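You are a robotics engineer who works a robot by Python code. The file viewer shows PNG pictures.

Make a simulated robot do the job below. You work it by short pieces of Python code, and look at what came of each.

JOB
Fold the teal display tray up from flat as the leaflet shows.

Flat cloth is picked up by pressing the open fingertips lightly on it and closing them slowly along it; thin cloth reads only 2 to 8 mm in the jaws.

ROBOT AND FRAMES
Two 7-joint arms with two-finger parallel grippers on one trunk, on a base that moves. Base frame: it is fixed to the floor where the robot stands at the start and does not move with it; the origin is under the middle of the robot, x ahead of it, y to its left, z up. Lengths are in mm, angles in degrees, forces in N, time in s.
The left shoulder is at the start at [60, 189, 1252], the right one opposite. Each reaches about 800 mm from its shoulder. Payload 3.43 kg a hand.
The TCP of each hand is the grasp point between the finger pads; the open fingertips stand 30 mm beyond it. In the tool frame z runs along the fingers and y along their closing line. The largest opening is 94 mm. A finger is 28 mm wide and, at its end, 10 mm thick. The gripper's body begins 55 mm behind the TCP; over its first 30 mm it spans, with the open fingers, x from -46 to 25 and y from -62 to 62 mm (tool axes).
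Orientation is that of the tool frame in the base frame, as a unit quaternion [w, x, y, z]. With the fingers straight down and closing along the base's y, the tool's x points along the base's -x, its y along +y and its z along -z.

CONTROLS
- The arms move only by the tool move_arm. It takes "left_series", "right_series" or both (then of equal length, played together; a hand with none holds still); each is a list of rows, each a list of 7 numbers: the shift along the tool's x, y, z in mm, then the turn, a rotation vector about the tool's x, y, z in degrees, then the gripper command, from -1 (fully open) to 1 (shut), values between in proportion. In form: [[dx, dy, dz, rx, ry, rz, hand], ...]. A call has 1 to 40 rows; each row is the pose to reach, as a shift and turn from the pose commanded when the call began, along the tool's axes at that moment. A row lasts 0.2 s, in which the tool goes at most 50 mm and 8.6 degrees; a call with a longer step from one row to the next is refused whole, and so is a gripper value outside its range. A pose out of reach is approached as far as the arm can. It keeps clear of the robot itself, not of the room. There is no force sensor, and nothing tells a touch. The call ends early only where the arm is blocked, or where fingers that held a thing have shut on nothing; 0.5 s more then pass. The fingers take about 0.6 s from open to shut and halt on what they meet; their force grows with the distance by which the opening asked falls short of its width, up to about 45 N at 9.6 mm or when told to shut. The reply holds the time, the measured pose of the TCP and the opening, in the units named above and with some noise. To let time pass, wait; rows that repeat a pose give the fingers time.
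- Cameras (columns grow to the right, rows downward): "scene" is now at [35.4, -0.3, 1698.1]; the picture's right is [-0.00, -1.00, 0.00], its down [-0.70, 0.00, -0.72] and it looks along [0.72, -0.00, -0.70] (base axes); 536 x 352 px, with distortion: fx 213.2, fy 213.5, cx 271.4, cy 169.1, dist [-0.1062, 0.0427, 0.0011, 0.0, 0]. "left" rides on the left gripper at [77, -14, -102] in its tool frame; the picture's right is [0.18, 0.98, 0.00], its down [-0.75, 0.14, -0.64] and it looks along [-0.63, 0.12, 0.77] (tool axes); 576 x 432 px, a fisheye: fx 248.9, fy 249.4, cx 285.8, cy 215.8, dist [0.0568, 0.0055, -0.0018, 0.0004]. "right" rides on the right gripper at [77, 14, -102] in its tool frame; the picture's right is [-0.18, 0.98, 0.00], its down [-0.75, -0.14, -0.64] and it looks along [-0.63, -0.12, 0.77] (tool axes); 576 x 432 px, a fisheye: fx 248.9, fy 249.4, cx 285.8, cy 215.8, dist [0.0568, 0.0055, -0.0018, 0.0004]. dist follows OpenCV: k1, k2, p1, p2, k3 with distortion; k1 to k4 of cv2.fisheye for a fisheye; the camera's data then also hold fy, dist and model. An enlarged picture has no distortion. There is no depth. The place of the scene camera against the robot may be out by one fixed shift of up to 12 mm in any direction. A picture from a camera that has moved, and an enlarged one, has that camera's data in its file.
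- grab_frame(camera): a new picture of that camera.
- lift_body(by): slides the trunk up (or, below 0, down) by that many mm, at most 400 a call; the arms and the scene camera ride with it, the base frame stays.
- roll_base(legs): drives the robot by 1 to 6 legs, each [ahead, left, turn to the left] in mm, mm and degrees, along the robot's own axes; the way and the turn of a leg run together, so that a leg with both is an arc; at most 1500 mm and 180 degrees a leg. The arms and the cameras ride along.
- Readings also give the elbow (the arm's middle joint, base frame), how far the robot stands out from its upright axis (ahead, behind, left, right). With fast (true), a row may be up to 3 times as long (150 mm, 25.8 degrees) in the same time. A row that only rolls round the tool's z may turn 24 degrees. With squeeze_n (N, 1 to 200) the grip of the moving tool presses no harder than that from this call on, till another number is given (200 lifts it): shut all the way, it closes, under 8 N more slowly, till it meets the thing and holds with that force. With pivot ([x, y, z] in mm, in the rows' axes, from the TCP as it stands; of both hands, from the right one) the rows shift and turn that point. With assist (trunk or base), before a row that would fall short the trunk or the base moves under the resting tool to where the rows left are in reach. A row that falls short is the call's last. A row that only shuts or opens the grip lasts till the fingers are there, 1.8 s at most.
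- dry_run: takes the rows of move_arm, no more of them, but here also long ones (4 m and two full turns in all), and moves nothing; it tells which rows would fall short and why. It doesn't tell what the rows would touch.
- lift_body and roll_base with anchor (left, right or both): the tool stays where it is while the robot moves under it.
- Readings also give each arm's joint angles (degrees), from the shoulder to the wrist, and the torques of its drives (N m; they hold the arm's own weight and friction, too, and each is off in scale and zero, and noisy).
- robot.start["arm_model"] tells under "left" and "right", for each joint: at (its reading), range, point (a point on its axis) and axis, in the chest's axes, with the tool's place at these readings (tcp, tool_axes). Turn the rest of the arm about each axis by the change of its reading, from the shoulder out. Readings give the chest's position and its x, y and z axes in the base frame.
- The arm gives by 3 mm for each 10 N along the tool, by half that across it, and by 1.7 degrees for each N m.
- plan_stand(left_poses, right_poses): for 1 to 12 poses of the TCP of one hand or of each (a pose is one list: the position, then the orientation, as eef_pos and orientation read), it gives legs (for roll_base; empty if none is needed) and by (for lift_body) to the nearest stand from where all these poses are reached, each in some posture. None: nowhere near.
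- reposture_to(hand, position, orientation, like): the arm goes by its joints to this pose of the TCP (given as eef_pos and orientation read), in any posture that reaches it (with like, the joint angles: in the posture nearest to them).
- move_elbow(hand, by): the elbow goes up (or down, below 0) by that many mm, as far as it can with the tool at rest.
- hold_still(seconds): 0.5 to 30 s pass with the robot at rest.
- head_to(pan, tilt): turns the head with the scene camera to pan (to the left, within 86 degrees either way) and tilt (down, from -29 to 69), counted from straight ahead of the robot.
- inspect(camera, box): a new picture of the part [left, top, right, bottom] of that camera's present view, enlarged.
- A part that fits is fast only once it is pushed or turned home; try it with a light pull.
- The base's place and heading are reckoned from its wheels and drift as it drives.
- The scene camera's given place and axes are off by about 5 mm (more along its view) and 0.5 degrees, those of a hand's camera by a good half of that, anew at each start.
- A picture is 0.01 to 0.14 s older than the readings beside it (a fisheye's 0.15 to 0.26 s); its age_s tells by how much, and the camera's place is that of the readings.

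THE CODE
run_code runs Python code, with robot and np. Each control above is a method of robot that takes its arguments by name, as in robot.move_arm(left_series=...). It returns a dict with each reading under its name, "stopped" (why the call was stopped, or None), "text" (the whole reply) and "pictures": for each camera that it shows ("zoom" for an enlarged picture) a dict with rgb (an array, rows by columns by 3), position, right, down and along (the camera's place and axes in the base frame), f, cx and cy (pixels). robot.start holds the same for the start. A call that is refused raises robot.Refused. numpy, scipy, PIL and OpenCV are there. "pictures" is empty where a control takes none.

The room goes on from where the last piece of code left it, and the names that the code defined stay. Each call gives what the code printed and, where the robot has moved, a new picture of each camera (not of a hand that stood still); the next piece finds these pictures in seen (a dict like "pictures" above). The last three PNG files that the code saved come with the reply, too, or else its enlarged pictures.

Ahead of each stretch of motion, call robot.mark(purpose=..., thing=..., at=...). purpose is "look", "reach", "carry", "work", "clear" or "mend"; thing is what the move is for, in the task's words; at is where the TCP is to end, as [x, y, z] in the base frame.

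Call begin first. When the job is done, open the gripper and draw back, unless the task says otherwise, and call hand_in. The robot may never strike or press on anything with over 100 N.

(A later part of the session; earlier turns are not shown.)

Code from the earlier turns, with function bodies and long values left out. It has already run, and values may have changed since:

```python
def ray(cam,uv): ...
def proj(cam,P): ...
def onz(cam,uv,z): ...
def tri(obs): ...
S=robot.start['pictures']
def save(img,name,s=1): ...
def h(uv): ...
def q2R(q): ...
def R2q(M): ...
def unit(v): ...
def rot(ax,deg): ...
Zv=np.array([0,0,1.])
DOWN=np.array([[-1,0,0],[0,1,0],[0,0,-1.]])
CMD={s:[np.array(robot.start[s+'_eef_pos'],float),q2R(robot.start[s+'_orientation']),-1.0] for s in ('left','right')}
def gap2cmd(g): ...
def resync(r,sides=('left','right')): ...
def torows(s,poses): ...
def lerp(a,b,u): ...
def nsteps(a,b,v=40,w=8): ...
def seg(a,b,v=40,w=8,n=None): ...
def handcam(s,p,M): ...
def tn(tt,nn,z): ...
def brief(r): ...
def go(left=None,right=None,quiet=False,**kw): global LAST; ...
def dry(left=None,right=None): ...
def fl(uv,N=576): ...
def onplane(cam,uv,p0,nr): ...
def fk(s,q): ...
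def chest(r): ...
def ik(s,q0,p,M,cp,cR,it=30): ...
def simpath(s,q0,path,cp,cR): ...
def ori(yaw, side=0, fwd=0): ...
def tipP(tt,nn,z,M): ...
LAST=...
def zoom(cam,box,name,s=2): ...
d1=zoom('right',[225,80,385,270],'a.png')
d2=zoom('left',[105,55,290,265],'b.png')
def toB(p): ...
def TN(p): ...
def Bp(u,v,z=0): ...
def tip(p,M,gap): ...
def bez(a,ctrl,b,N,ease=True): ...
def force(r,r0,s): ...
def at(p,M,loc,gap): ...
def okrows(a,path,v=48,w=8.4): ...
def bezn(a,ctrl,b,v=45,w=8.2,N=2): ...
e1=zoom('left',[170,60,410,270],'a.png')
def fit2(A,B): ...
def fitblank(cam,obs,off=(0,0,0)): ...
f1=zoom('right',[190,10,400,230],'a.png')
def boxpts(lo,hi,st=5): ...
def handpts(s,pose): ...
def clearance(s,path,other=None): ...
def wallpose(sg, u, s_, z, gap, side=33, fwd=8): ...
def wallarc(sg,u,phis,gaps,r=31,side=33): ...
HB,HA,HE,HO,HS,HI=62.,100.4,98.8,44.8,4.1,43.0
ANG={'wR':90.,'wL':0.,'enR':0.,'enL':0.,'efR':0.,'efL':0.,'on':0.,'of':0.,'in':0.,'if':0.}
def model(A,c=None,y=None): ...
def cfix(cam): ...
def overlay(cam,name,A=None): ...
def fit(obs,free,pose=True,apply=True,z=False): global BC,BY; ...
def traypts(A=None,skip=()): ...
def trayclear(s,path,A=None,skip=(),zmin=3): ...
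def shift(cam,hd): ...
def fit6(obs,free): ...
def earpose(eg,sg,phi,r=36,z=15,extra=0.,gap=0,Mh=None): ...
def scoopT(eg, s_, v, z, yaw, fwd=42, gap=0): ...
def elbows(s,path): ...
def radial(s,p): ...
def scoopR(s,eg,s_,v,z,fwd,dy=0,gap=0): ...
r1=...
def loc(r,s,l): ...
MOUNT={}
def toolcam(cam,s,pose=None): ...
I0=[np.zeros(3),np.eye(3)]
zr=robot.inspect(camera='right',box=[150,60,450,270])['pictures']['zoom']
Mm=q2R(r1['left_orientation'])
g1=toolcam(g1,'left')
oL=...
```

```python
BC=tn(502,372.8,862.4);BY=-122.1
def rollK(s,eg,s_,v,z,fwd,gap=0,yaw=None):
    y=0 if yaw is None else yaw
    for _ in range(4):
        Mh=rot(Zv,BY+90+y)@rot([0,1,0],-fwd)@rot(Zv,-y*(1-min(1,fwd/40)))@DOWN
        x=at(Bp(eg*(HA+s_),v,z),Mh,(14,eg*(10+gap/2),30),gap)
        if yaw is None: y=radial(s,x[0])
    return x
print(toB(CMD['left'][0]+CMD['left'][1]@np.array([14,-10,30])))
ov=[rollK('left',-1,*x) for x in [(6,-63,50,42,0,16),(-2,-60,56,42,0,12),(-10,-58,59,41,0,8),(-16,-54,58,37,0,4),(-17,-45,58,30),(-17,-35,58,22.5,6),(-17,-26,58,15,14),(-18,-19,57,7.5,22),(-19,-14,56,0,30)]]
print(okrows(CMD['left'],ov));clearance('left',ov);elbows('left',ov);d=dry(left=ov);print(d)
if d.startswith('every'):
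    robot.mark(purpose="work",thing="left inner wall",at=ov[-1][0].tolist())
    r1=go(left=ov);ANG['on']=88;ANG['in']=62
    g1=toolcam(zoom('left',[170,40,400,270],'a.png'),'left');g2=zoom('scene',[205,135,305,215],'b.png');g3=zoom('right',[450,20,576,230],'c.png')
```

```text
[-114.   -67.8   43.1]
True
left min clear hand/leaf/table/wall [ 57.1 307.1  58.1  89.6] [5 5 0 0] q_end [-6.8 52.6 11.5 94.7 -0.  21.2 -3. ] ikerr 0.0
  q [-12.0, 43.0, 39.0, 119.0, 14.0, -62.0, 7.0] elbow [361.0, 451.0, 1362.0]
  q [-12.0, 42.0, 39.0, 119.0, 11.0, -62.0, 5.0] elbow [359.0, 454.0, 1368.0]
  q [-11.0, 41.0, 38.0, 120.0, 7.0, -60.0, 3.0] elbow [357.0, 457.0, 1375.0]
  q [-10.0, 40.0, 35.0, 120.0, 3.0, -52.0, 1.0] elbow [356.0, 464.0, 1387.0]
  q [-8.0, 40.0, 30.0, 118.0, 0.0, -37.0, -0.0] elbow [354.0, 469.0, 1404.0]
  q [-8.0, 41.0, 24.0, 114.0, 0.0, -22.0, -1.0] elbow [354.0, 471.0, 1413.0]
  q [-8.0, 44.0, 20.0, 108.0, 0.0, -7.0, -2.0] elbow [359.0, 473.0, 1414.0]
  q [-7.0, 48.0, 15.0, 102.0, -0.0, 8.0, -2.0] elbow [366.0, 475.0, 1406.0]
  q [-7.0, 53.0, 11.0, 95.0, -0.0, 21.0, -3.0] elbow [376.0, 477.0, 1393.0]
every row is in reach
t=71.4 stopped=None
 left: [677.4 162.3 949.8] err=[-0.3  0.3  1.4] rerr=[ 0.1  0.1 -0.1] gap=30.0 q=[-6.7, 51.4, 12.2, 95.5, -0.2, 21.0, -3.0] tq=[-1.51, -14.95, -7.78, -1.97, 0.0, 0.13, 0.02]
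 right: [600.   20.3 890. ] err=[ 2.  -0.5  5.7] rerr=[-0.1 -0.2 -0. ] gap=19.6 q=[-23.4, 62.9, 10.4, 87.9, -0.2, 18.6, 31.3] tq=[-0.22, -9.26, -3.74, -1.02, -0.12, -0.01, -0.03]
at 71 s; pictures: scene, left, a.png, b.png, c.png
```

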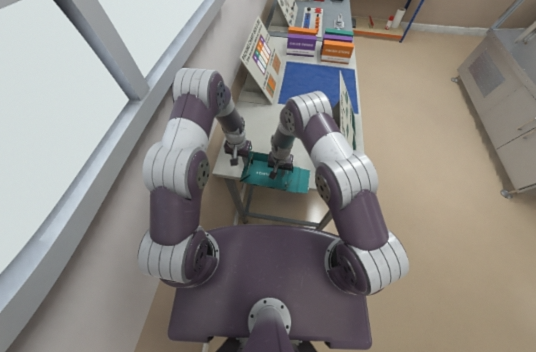

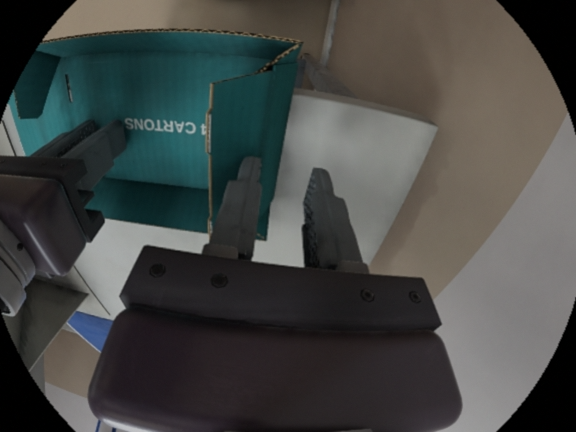

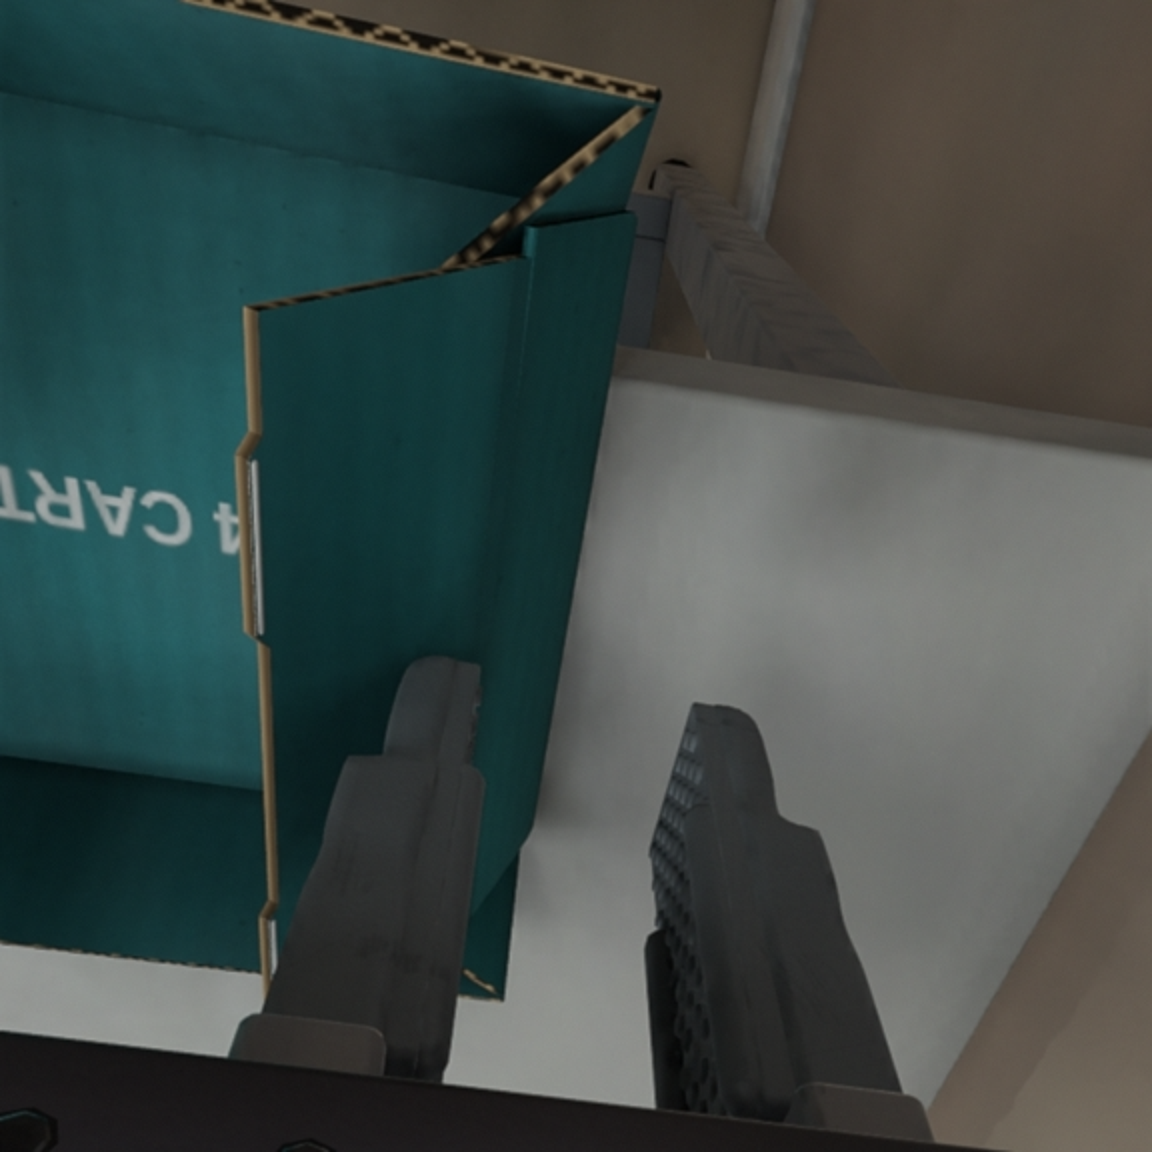

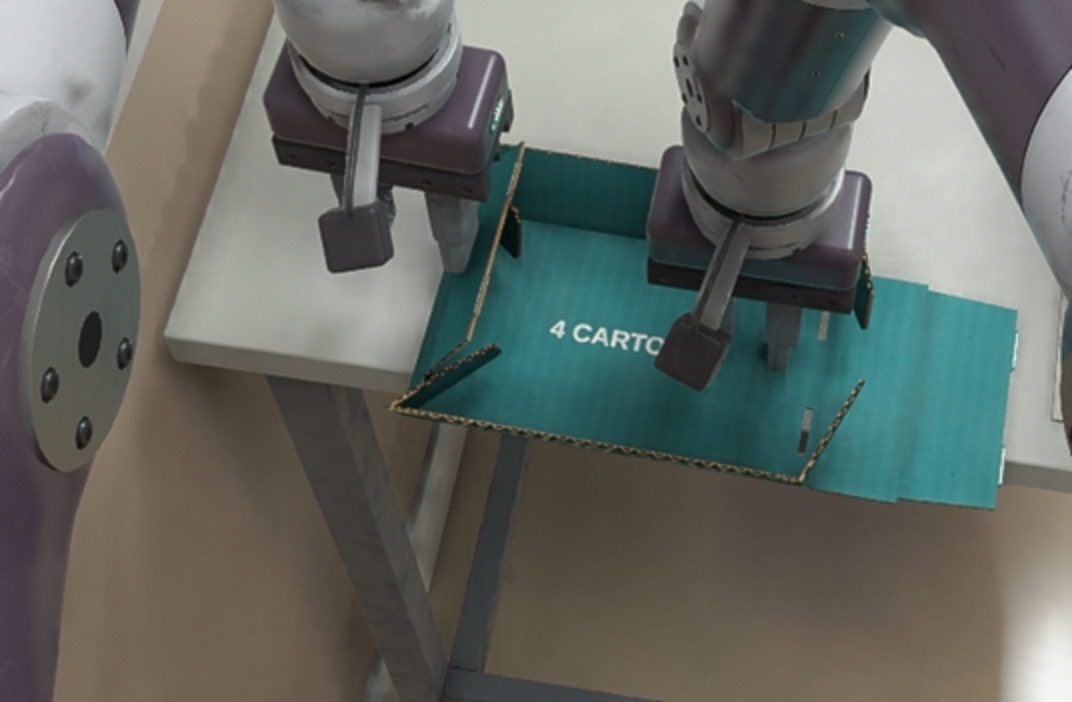

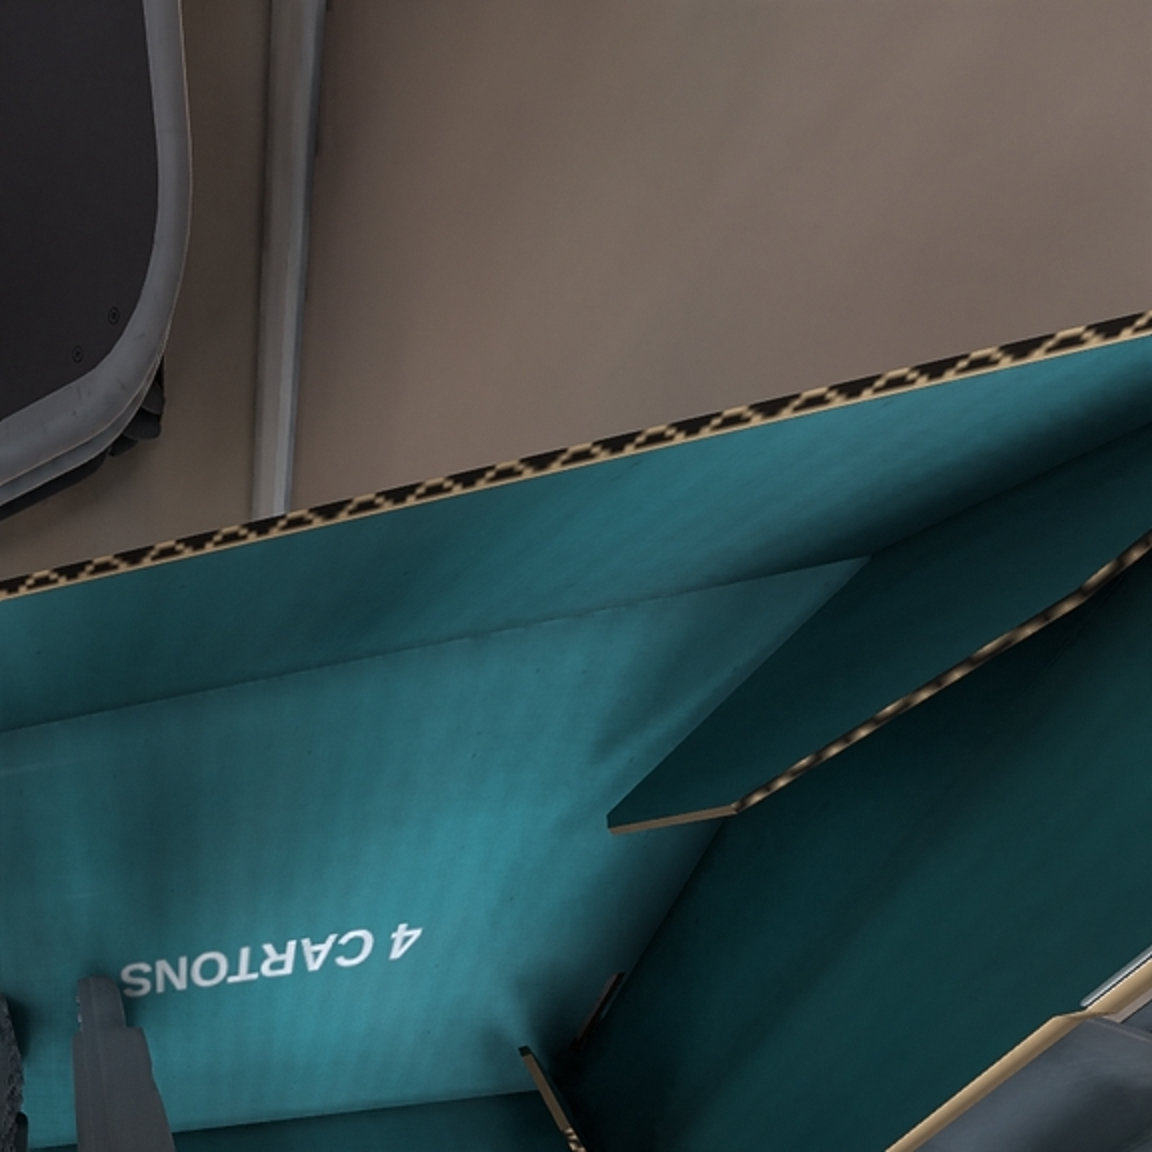

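```python
g3=toolcam(g3,'right',[np.array(r1['right_eef_pos'])+[0,0,2.4],CMD['right'][1]])
ANG.update(on=100,enL=115,enR=125);ANG['in']=35
oL={'nRo0':(634,211),'nRo1':(528,227),'nRw':(657,95),'nLw':(503,1000),'nRi2':(251,308),'nRt0':(255,434),'nRt3':(265,645),'nLt3':(273,903),'nLo0':(524,838)}
fit([(g1,oL)],['wR','wL','on','in'],z=True,apply=False);fit([(g1,oL)],['wR','wL','on','in'],apply=False)
oS={'fRs2':(812,408),'fRs1':(805,454),'fLi2':(1016,310),'fRi2':(994,508),'fRw':(801,481),'nRw':(392,407),'nLi2':(524,143),'nRi2':(469,341),'nRe2':(497,346),'nLe2':(519,221),'fRo1':(895,501),'fLo1':(927,284)}
fit([(g2,oS)],['wR','enR','enL','on','in'],apply=False)
oR={'nLs3':(612,974),'nRe2':(735,808),'nRe3':(611,831),'nLe2':(570,1132),'nLe3':(525,1054),'nRe1':(1085,592),'nR':(873,555)}
fit([(g3,oR)],['wR','wL','enR','enL'],apply=False)
```

```text
centre [501.6 377.4 857.9] yaw -121.21 {'wR': np.float64(69.2), 'wL': np.float64(69.2), 'on': np.float64(109.4), 'in': np.float64(11.9)} res [0.5 0.2 0.2 0.3 0.3 0.4 0.3 0.9 1.1]
centre [499.8 377.3 862.4] yaw -121.33 {'wR': np.float64(71.5), 'wL': np.float64(75.3), 'on': np.float64(108.5), 'in': np.float64(12.4)} res [0.7 1.1 0.6 0.2 1.  0.6 1.1 2.9 0.5]
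centre [501.7 378.4 862.4] yaw -121.19 {'wR': np.float64(69.2), 'enR': np.float64(138.1), 'enL': np.float64(132.3), 'on': np.float64(100.8), 'in': np.float64(33.0)} res [0.9 0.2 1.4 0.7 0.9 2.9 0.4 0.4 1.7 0.6 0.7 0.7]
centre [501.6 377.9 862.4] yaw -120.85 {'wR': np.float64(68.0), 'wL': np.float64(66.2), 'enR': np.float64(136.1), 'enL': np.float64(131.3)} res [1.3 0.2 0.3 0.5 0.6 0.5 1.4]
at 71 s; pictures: none, as the robot has not moved
```

```python
BC=tn(501.4,377.6,862);BY=-121.2
pth=[rollK('left',-1,s_,-14,z,0,32) for s_,z in [(-18,66),(-11,77),(-14,77.5),(-22,72),(-28.5,63.5),(-32.5,54)]]
clearance('left',pth);d=dry(left=pth);print(d)
if d.startswith('every'):
    robot.mark(purpose="work",thing="left inner wall",at=pth[-1][0].tolist())
    r1=go(left=pth);ANG['on']=88;ANG['in']=80
    g1=toolcam(zoom('left',[170,40,400,270],'a.png'),'left');g2=zoom('scene',[205,135,305,215],'b.png');g3=zoom('right',[450,20,576,230],'c.png')
```

```text
left min clear hand/leaf/table/wall [ 53.8 303.6  56.5  77.5] [5 5 5 1] q_end [-7.9 51.9 12.5 95.4 -0.1 20.2 -0.9] ikerr 0.1
every row is in reach
t=72.9 stopped=None
 left: [670.8 157.6 948. ] err=[-0.9  1.   2. ] rerr=[ 0.   0.1 -0. ] gap=32.9 q=[-7.7, 50.9, 12.9, 95.9, -0.1, 20.3, -1.0] tq=[-0.46, -14.89, -7.78, -2.15, 0.1, -0.18, 0.0]
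 right: [600.   20.3 890. ] err=[ 2.  -0.5  5.7] rerr=[-0.1 -0.2 -0. ] gap=19.6 q=[-23.4, 62.9, 10.4, 87.9, -0.2, 18.6, 31.3] tq=[-0.01, -9.94, -3.6, -0.75, -0.1, -0.03, -0.08]
at 74 s; pictures: scene, left, a.png, b.png, c.png
```

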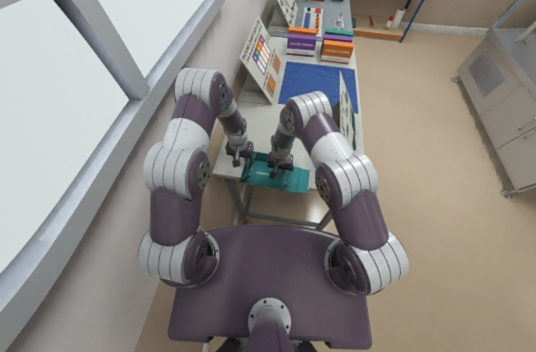

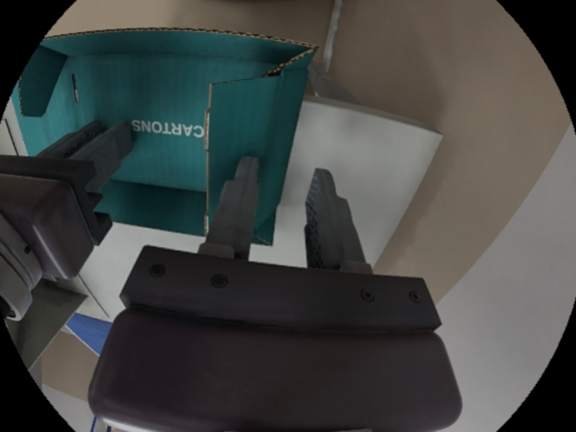

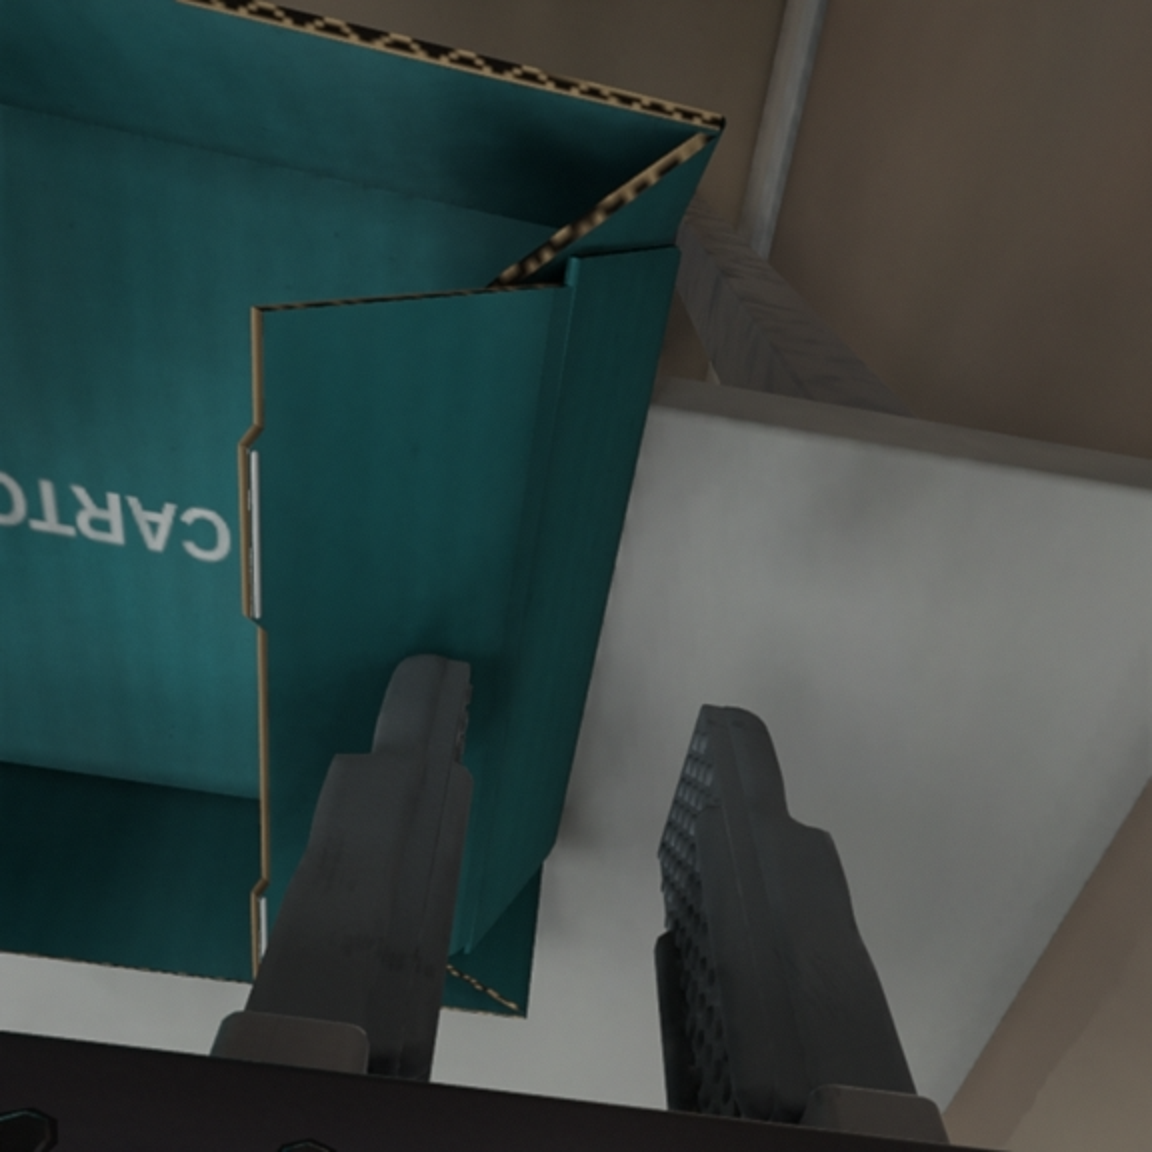

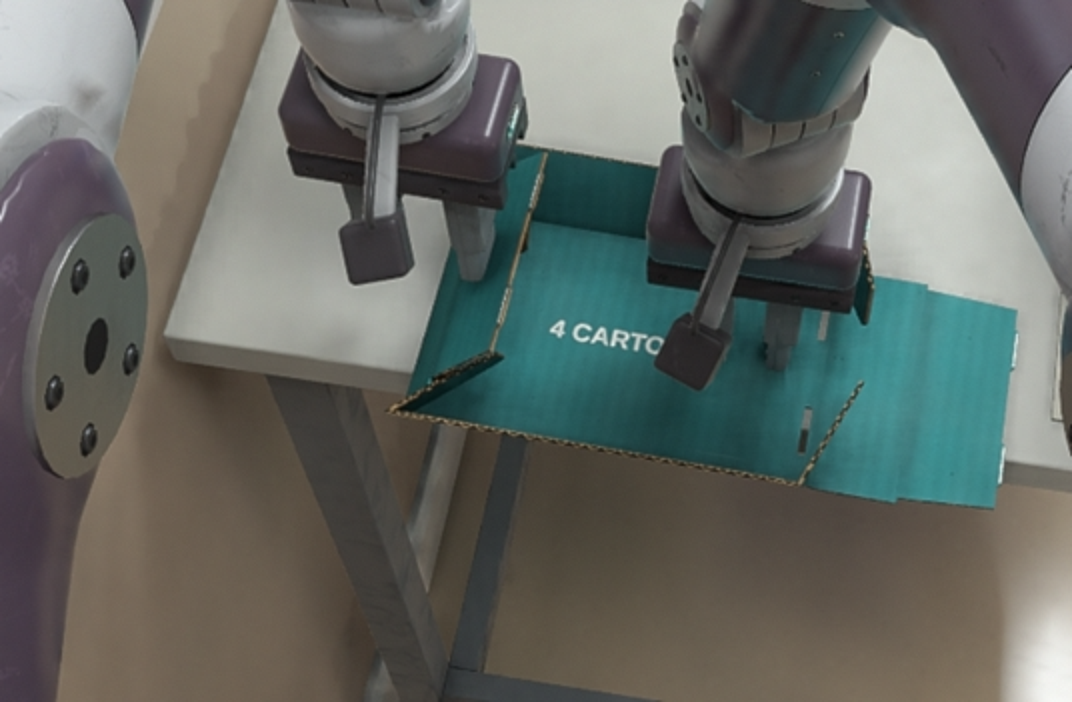

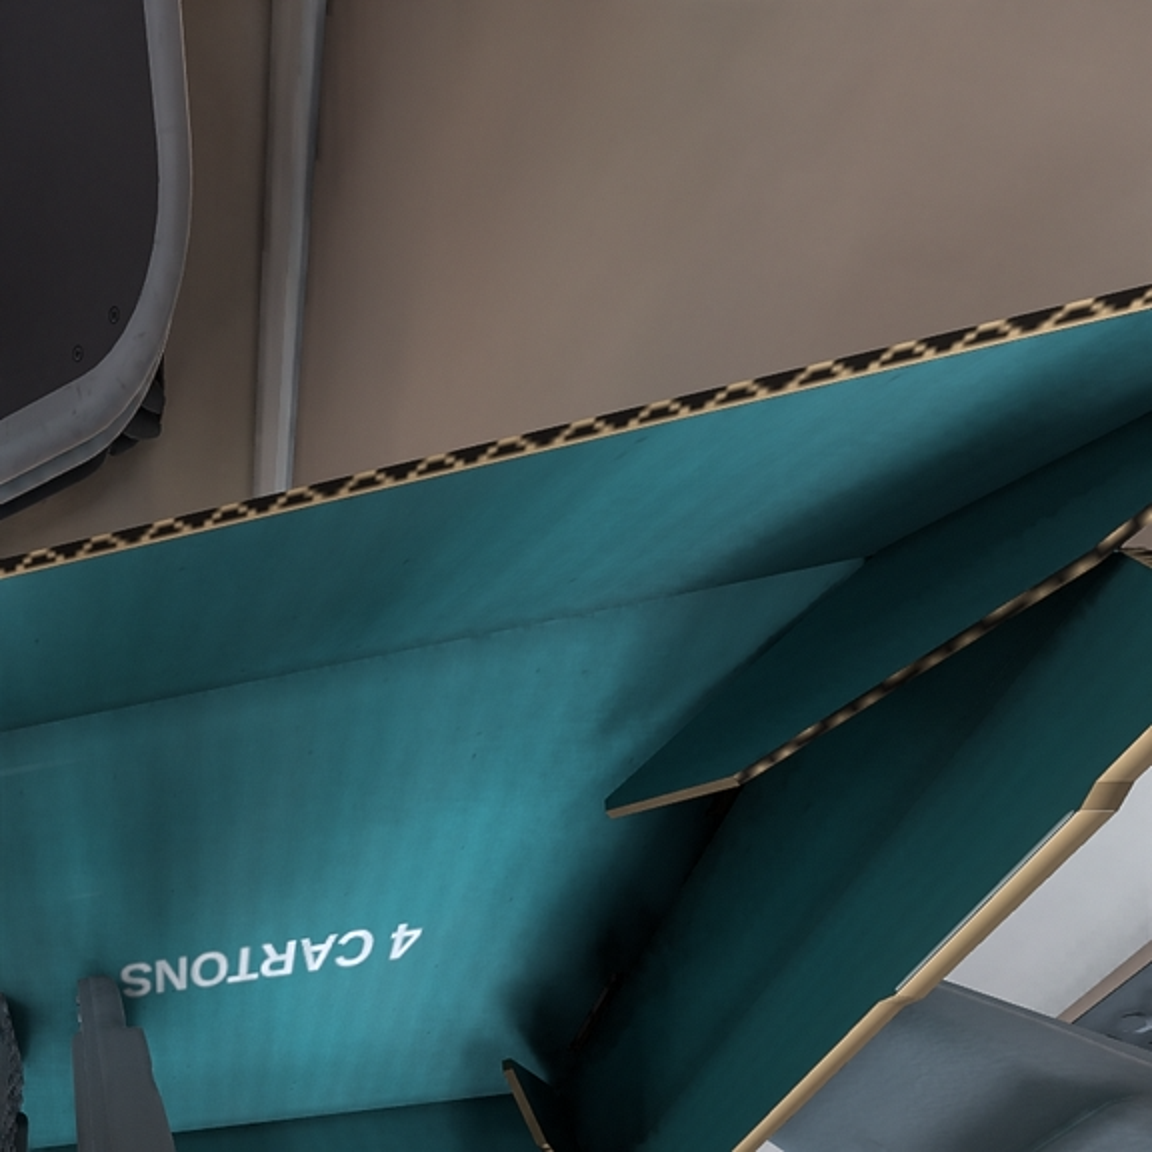

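```python
g3=toolcam(g3,'right',[np.array(r1['right_eef_pos'])+[0,0,2.4],CMD['right'][1]])
ANG.update(on=108,enL=130,enR=135);ANG['in']=30
oL={'nRo0':(679,246),'nRo1':(571,259),'nRw':(720,122),'nLw':(525,1018),'nRi2':(257,309),'nRt0':(258,427),'nRt3':(262,627),'nLt3':(265,880),'nLo0':(550,855),'nLo1':(464,952)}
fit([(g1,oL)],['wR','wL','on','in'],z=True,apply=False)
oR={'nRe2':(737,780),'nRe3':(611,816),'nLe3':(508,1066),'nR':(873,555),'nRt3':(890,1000),'nRt2':(916,998),'nRt1':(1108,810),'nRt0':(1110,780)}
fit([(g3,oR)],['wR','wL','enR','enL','on','in'],pose=False,apply=False)
fit([(g3,oR),(g1,oL)],['wR','wL','enR','enL','on','in'],pose=False)
overlay(g1,'a.png');overlay(g3,'c.png')
P,_=model(ANG);print({k:toB(P[k]) for k in ('nRo1','nRi1','nRi2')},loc(r1,'left',(0,-26.4,30)))
```

```text
centre [501.9 377.1 854.8] yaw -121.31 {'wR': np.float64(66.8), 'wL': np.float64(61.6), 'on': np.float64(112.6), 'in': np.float64(20.9)} res [0.  0.4 0.8 0.1 0.4 0.3 0.7 0.7 2.3 0.3]
centre [501.4 377.6 862. ] yaw -121.2 {'wR': np.float64(64.6), 'wL': np.float64(64.4), 'enR': np.float64(139.3), 'enL': np.float64(134.8), 'on': np.float64(103.0), 'in': np.float64(39.2)} res [0.3 0.4 0.  1.  0.7 0.6 0.6 0.5]
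centre [501.4 377.6 862. ] yaw -121.2 {'wR': np.float64(65.9), 'wL': np.float64(66.3), 'enR': np.float64(139.4), 'enL': np.float64(135.0), 'on': np.float64(111.7), 'in': np.float64(23.7)} res [0.6 1.  1.3 1.  1.5 1.6 0.7 1.1 1.2 1.6 2.3 3.9 2.1 2.3 3.4 4.6 1.8 5.2]
{'nRo1': array([-83.8, -61.7,  40.8]), 'nRi1': array([-81.6, -59.2,  44.2]), 'nRi2': array([-50.9, -55.8,  74.4])} [-67.9  -1.3  56. ]
at 74 s; pictures: a.png, c.png
```

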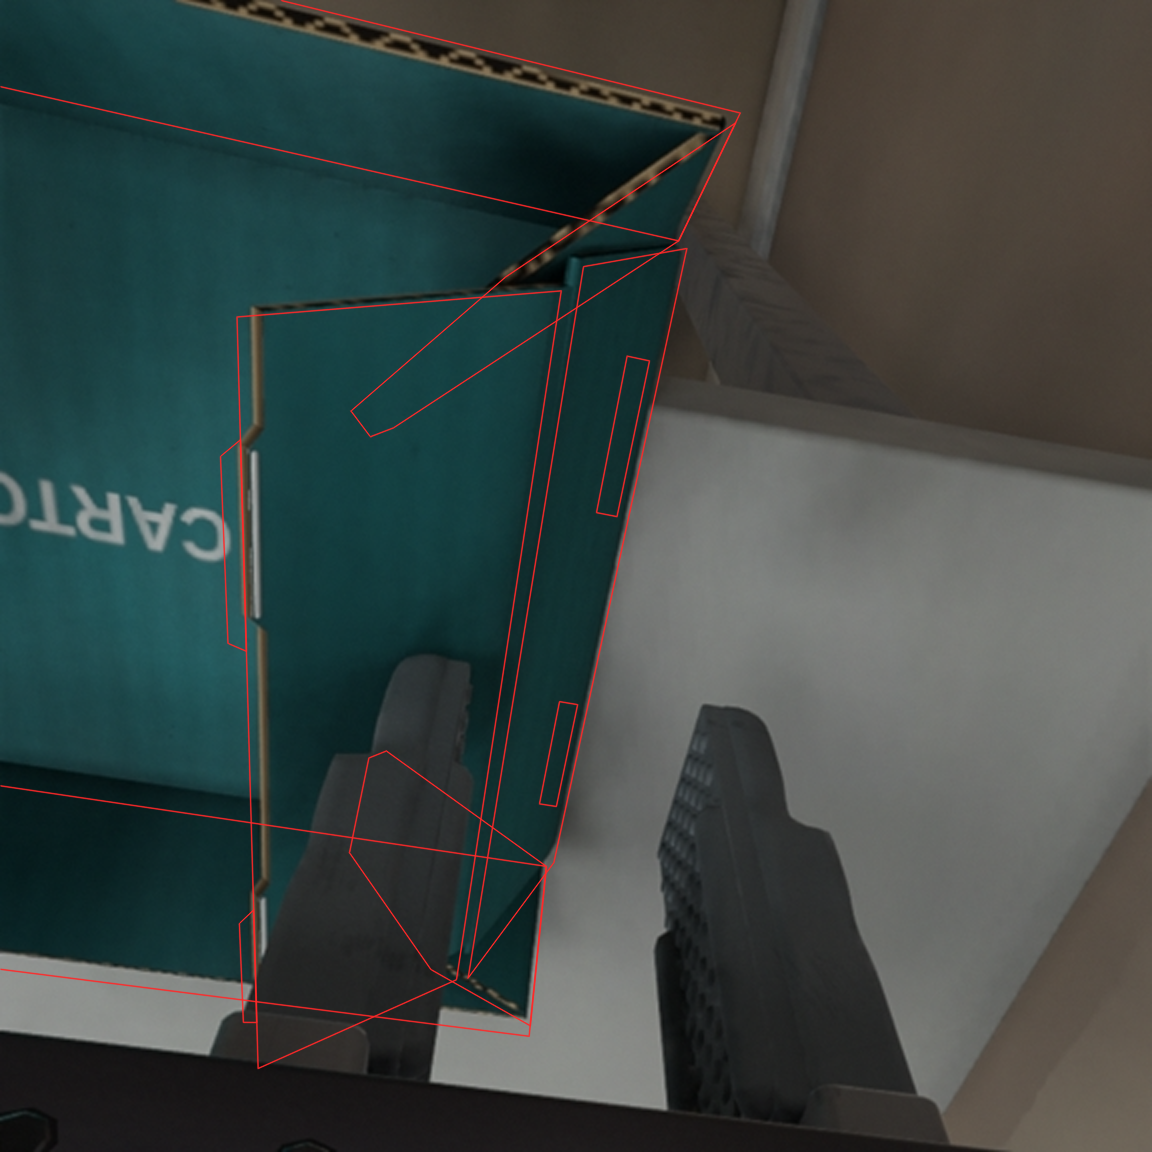

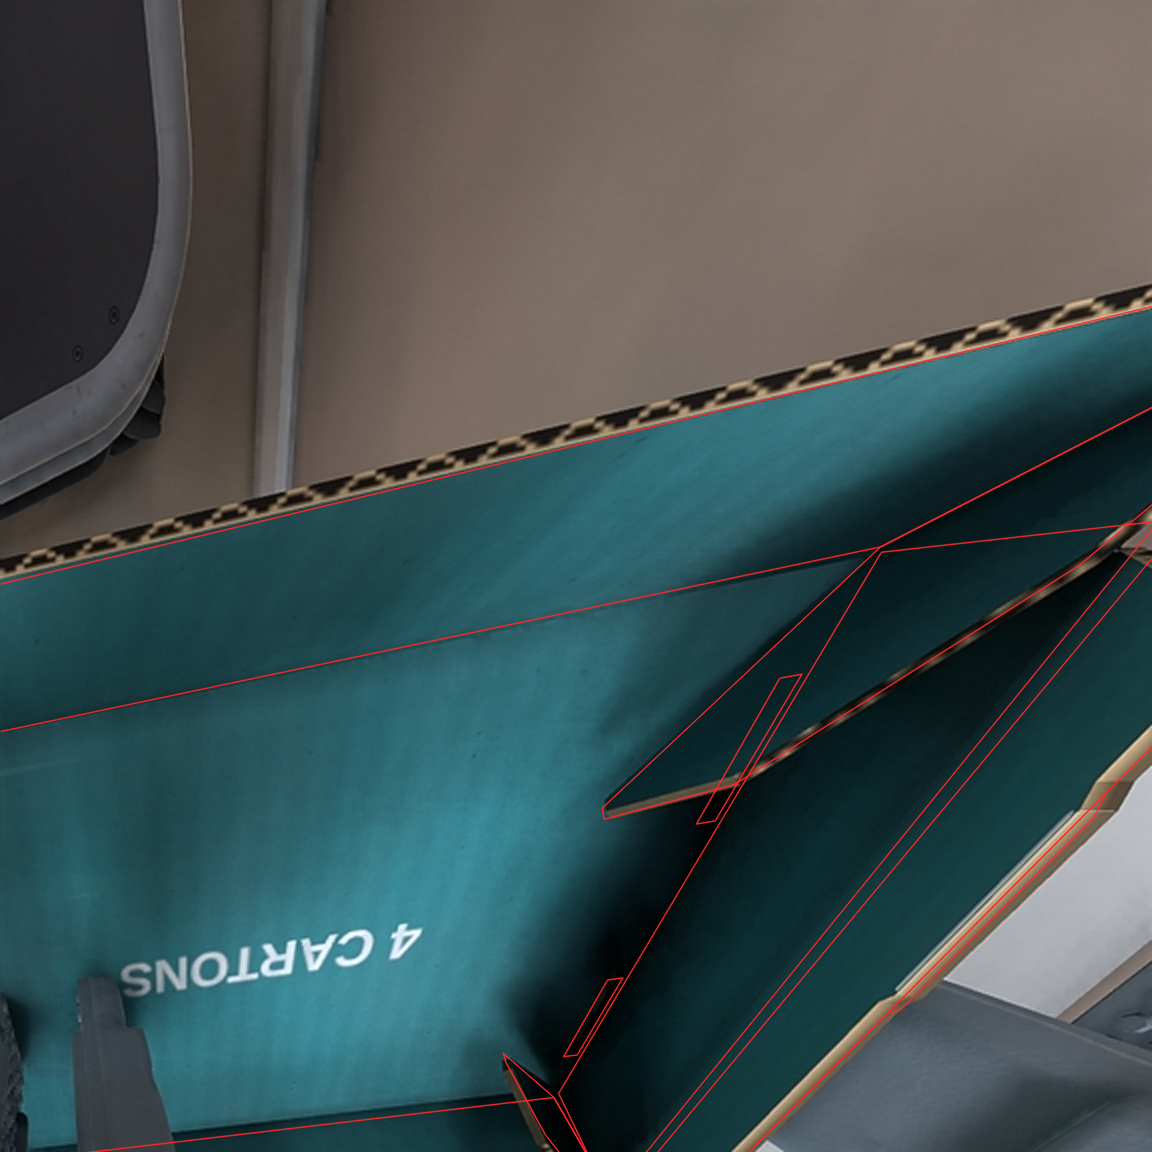

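```python
pth=[rollK('left',-1,s_,-13,z-1.8,0,33) for s_,z in [(-29,67),(-31,76.5),(-39,73),(-45,66),(-47.5,60)]]
clearance('left',pth);d=dry(left=pth);print(d)
if d.startswith('every'):
    robot.mark(purpose="mend",thing="left inner wall",at=pth[-1][0].tolist())
    r1=go(left=pth);ANG['on']=104;ANG['in']=55
    g1=toolcam(zoom('left',[170,40,400,270],'a.png'),'left');g2=zoom('scene',[205,135,305,215],'b.png');g3=zoom('right',[450,20,576,230],'c.png')
```

```text
left min clear hand/leaf/table/wall [ 40.7 291.1  60.7  95.1] [4 4 4 0] q_end [-9.9 51.3 12.6 95.3 -0.  20.8  1. ] ikerr 0.1
every row is in reach
t=77.4 stopped=None
 left: [664.2 143.7 952.6] err=[-0.8 -0.   2.4] rerr=[ 0.  0. -0.] gap=32.9 q=[-9.8, 50.5, 13.0, 95.7, 0.0, 20.8, 1.0] tq=[-0.33, -14.11, -7.47, -1.89, 0.03, 0.01, -0.03]
 right: [600.   20.3 890. ] err=[ 2.  -0.5  5.7] rerr=[-0.1 -0.2 -0. ] gap=19.6 q=[-23.4, 62.9, 10.4, 87.8, -0.2, 18.6, 31.2] tq=[0.49, -10.03, -3.91, -1.11, -0.09, -0.02, -0.02]
at 78 s; pictures: scene, left, a.png, b.png, c.png
```

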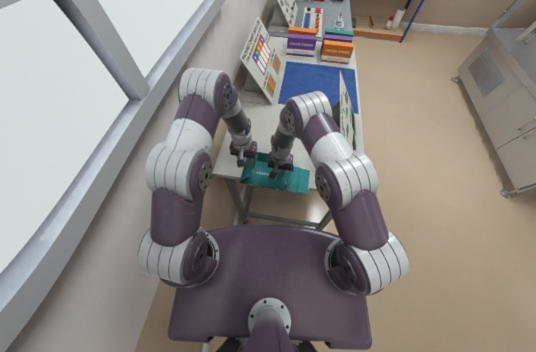

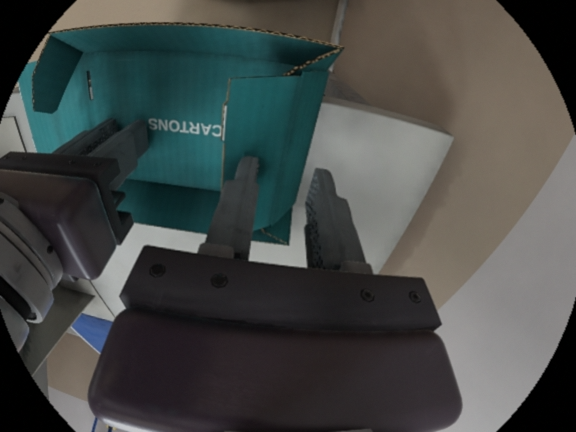

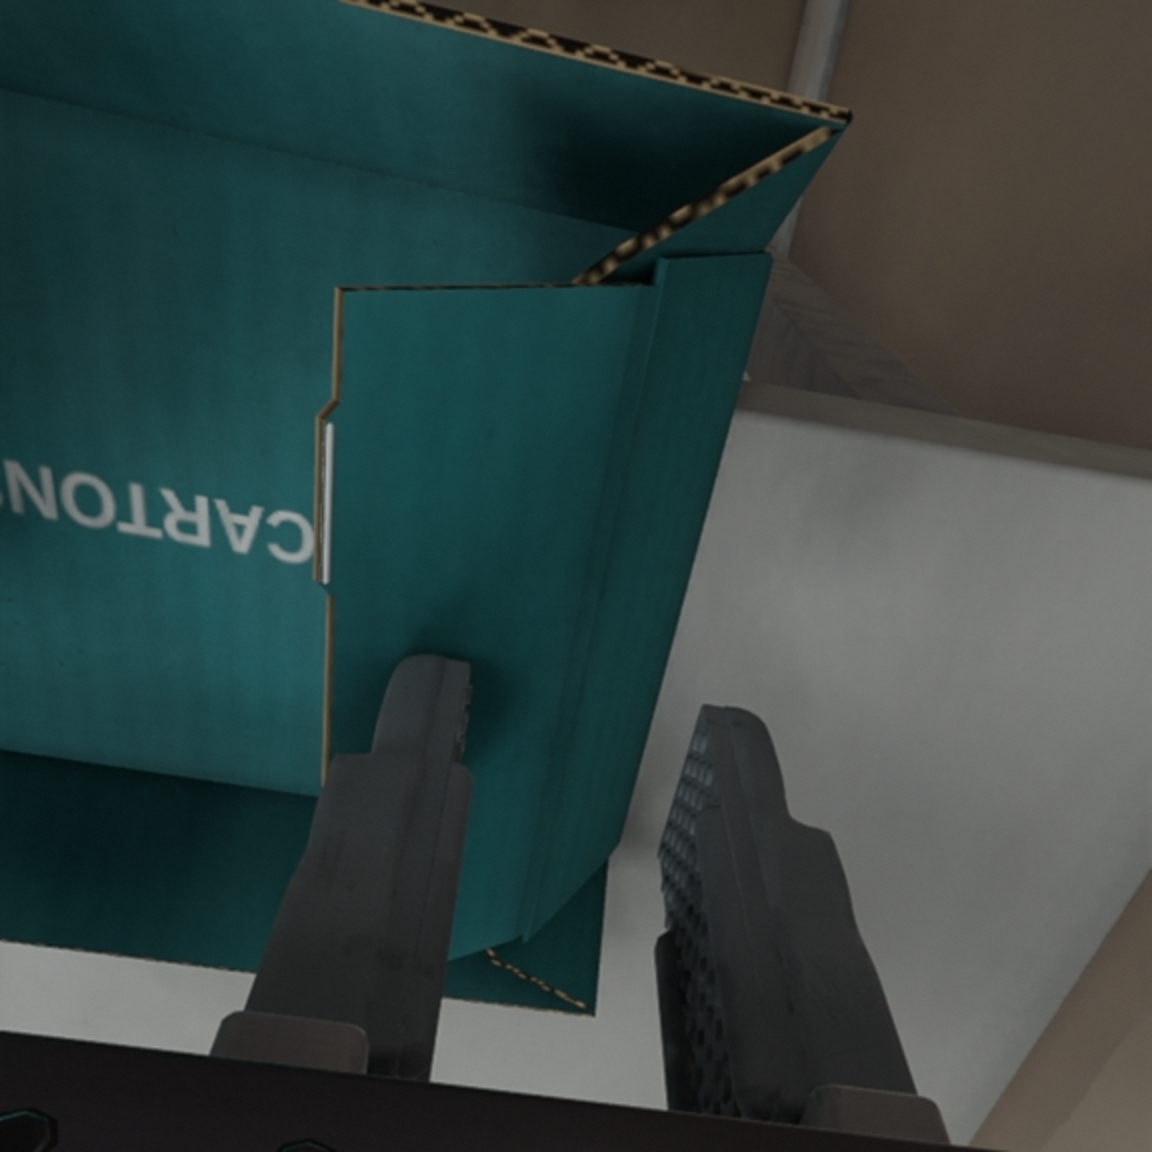

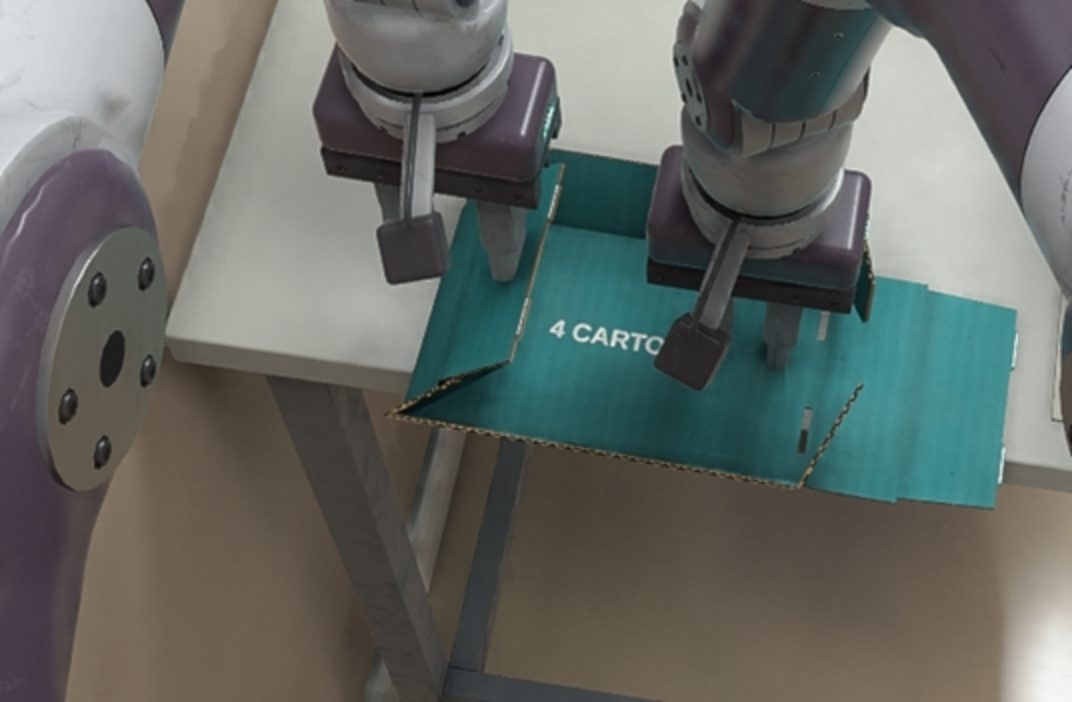

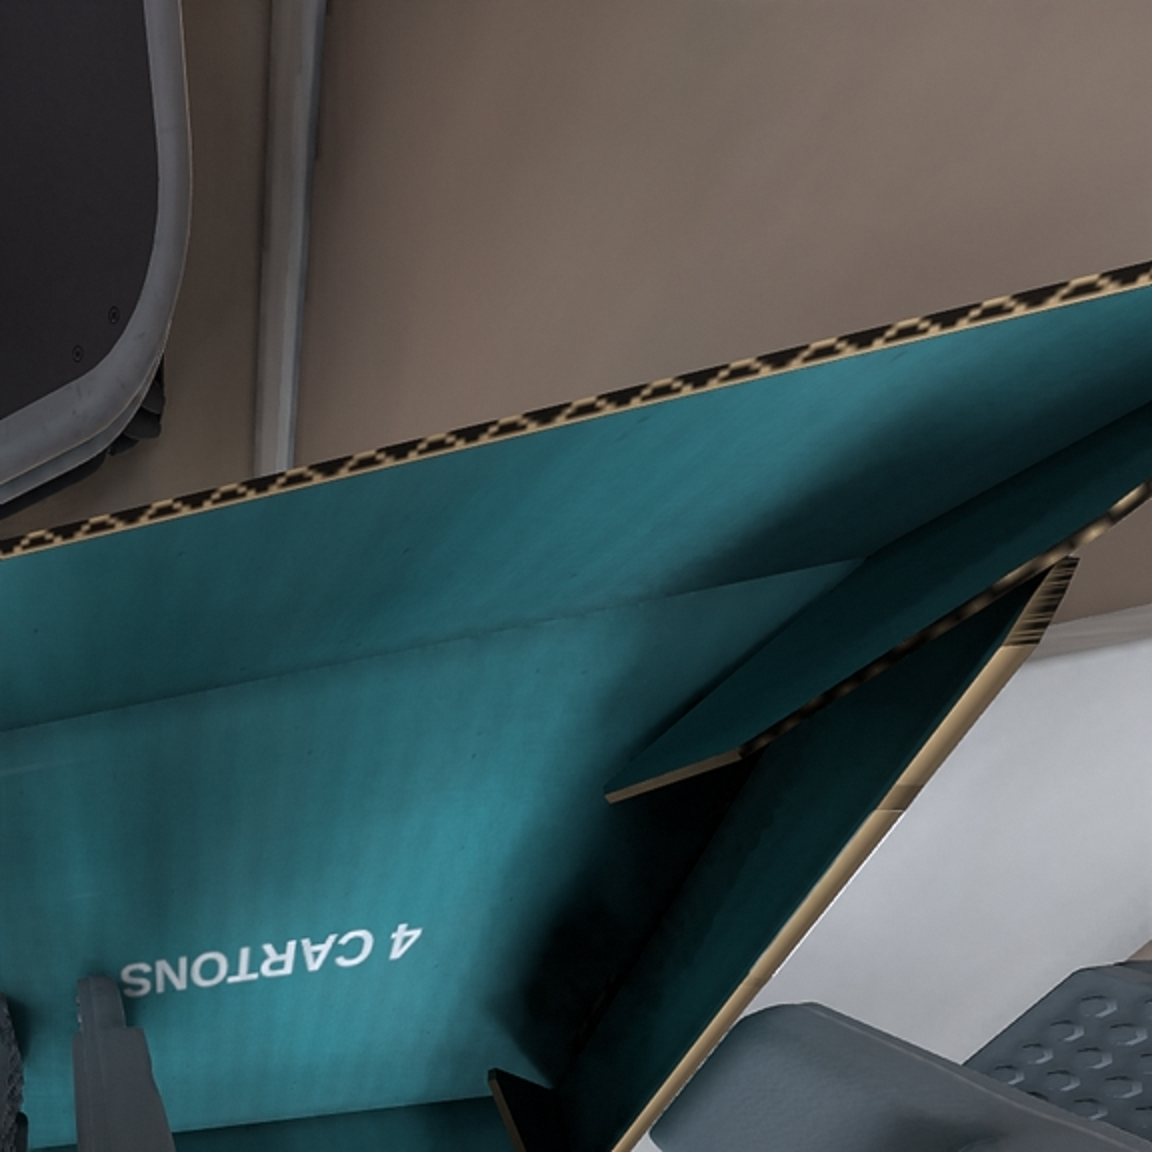

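```python
g3=toolcam(g3,'right',[np.array(r1['right_eef_pos'])+[0,0,2.4],CMD['right'][1]])
g1=toolcam(g1,'left',[np.array(r1['left_eef_pos']),CMD['left'][1]])
ANG.update(on=112);ANG['in']=35
oL={'nRo0':(770,251),'nRo1':(660,259),'nRw':(849,117),'nLw':(595,1016),'nRi2':(339,289),'nRt0':(335,402),'nRt3':(328,596),'nLo0':(618,850),'nLo1':(524,941)}
fit([(g1,oL)],['wR','wL','on','in'],z=True,apply=False)
oR={'nRe2':(740,753),'nRe3':(612,800),'nLe3':(492,1075),'nR':(873,555),'nRi2':(1020,646),'nRt1':(890,810),'nRt0':(910,785)}
fit([(g3,oR)],['wR','wL','enR','enL','on','in'],pose=False,apply=False)
print(loc(r1,'left',(0,-26.4,30)))
# check of the left fingertip in the right camera
print(proj(g3,[np.array(r1['left_eef_pos'])+CMD['left'][1]@np.array(l) for l in [(14,-26.4,30),(-14,-26.4,30),(14,16.4,30)]])*2+.5)
print(toB(tri([(g1,h((339,289))),(g3,h((1020,646))),(cfix(g2),h((511,360)))])[0]),toB(tri([(g3,h((1020,646))),(cfix(g2),h((511,360)))])[0]))
g4=zoom('scene',[235,150,275,190],'b.png')
```

```text
centre [500.7 377.8 859.7] yaw -121.02 {'wR': np.float64(64.7), 'wL': np.float64(60.1), 'on': np.float64(118.2), 'in': np.float64(23.8)} res [0.3 0.2 0.3 0.1 0.4 0.2 0.5 1.3 0.4]
centre [501.4 377.6 862. ] yaw -121.2 {'wR': np.float64(61.8), 'wL': np.float64(63.2), 'enR': np.float64(142.2), 'enL': np.float64(138.6), 'on': np.float64(108.2), 'in': np.float64(44.2)} res [0.5 0.6 0.  1.  0.4 0.3 0.2]
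[-52.6   0.3  60.6]
[[ 748.4 1003.9]
 [ 644.8 1135.4]
 [1084.2  960. ]]
[-42.5 -56.5  67.1] [-41.4 -56.6  68. ]
at 80 s; pictures: b.png
```

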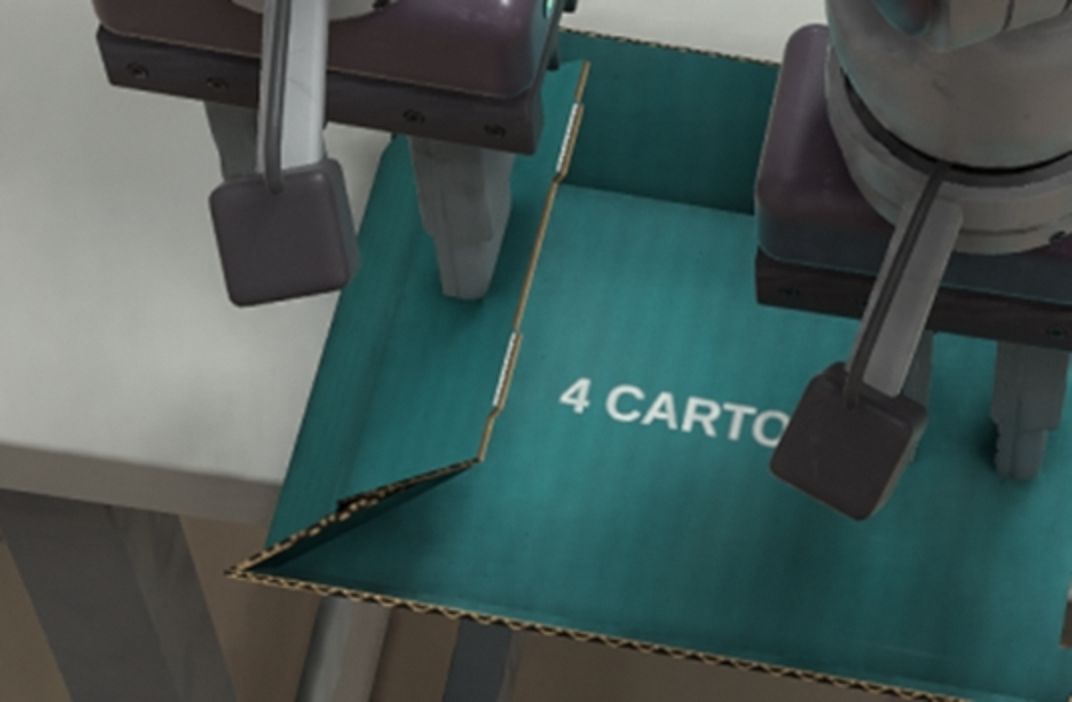

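```python
pth=[rollK('left',-1,s_,-13,z,0,g) for s_,z,g in [(-33,66,24),(-14,74,12),(5,78,0),(19,83,0),(17,99,0)]]
robot.mark(purpose="mend",thing="left end wall",at=pth[-1][0].tolist())
r1=go(left=pth);ANG['on']=70;ANG['in']=14
def camL(box,name): return toolcam(zoom('left',box,name),'left',[np.array(LAST['left_eef_pos']),CMD['left'][1]])
def camR(box,name): return toolcam(zoom('right',box,name),'right',[np.array(LAST['right_eef_pos']),CMD['right'][1]])
g1=camL([150,20,400,270],'a.png');g2=zoom('scene',[205,135,305,215],'b.png');g3=camR([450,20,576,230],'c.png')
```

```text
t=82.1 stopped=None
 left: [688.6 185.3 991.8] err=[-1.3  0.5  0.8] rerr=[ 0.1  0.1 -0. ] gap=0.1 q=[-3.1, 45.0, 11.7, 97.9, -0.3, 25.3, -5.6] tq=[-0.89, -14.76, -8.57, -2.62, -0.05, 0.06, 0.06]
 right: [600.1  20.3 890. ] err=[ 2.1 -0.5  5.7] rerr=[-0.1 -0.2 -0. ] gap=19.6 q=[-23.4, 62.9, 10.4, 87.9, -0.2, 18.6, 31.2] tq=[0.24, -10.08, -3.89, -1.14, -0.07, -0.15, -0.05]
at 82 s; pictures: scene, left, a.png, b.png, c.png
```

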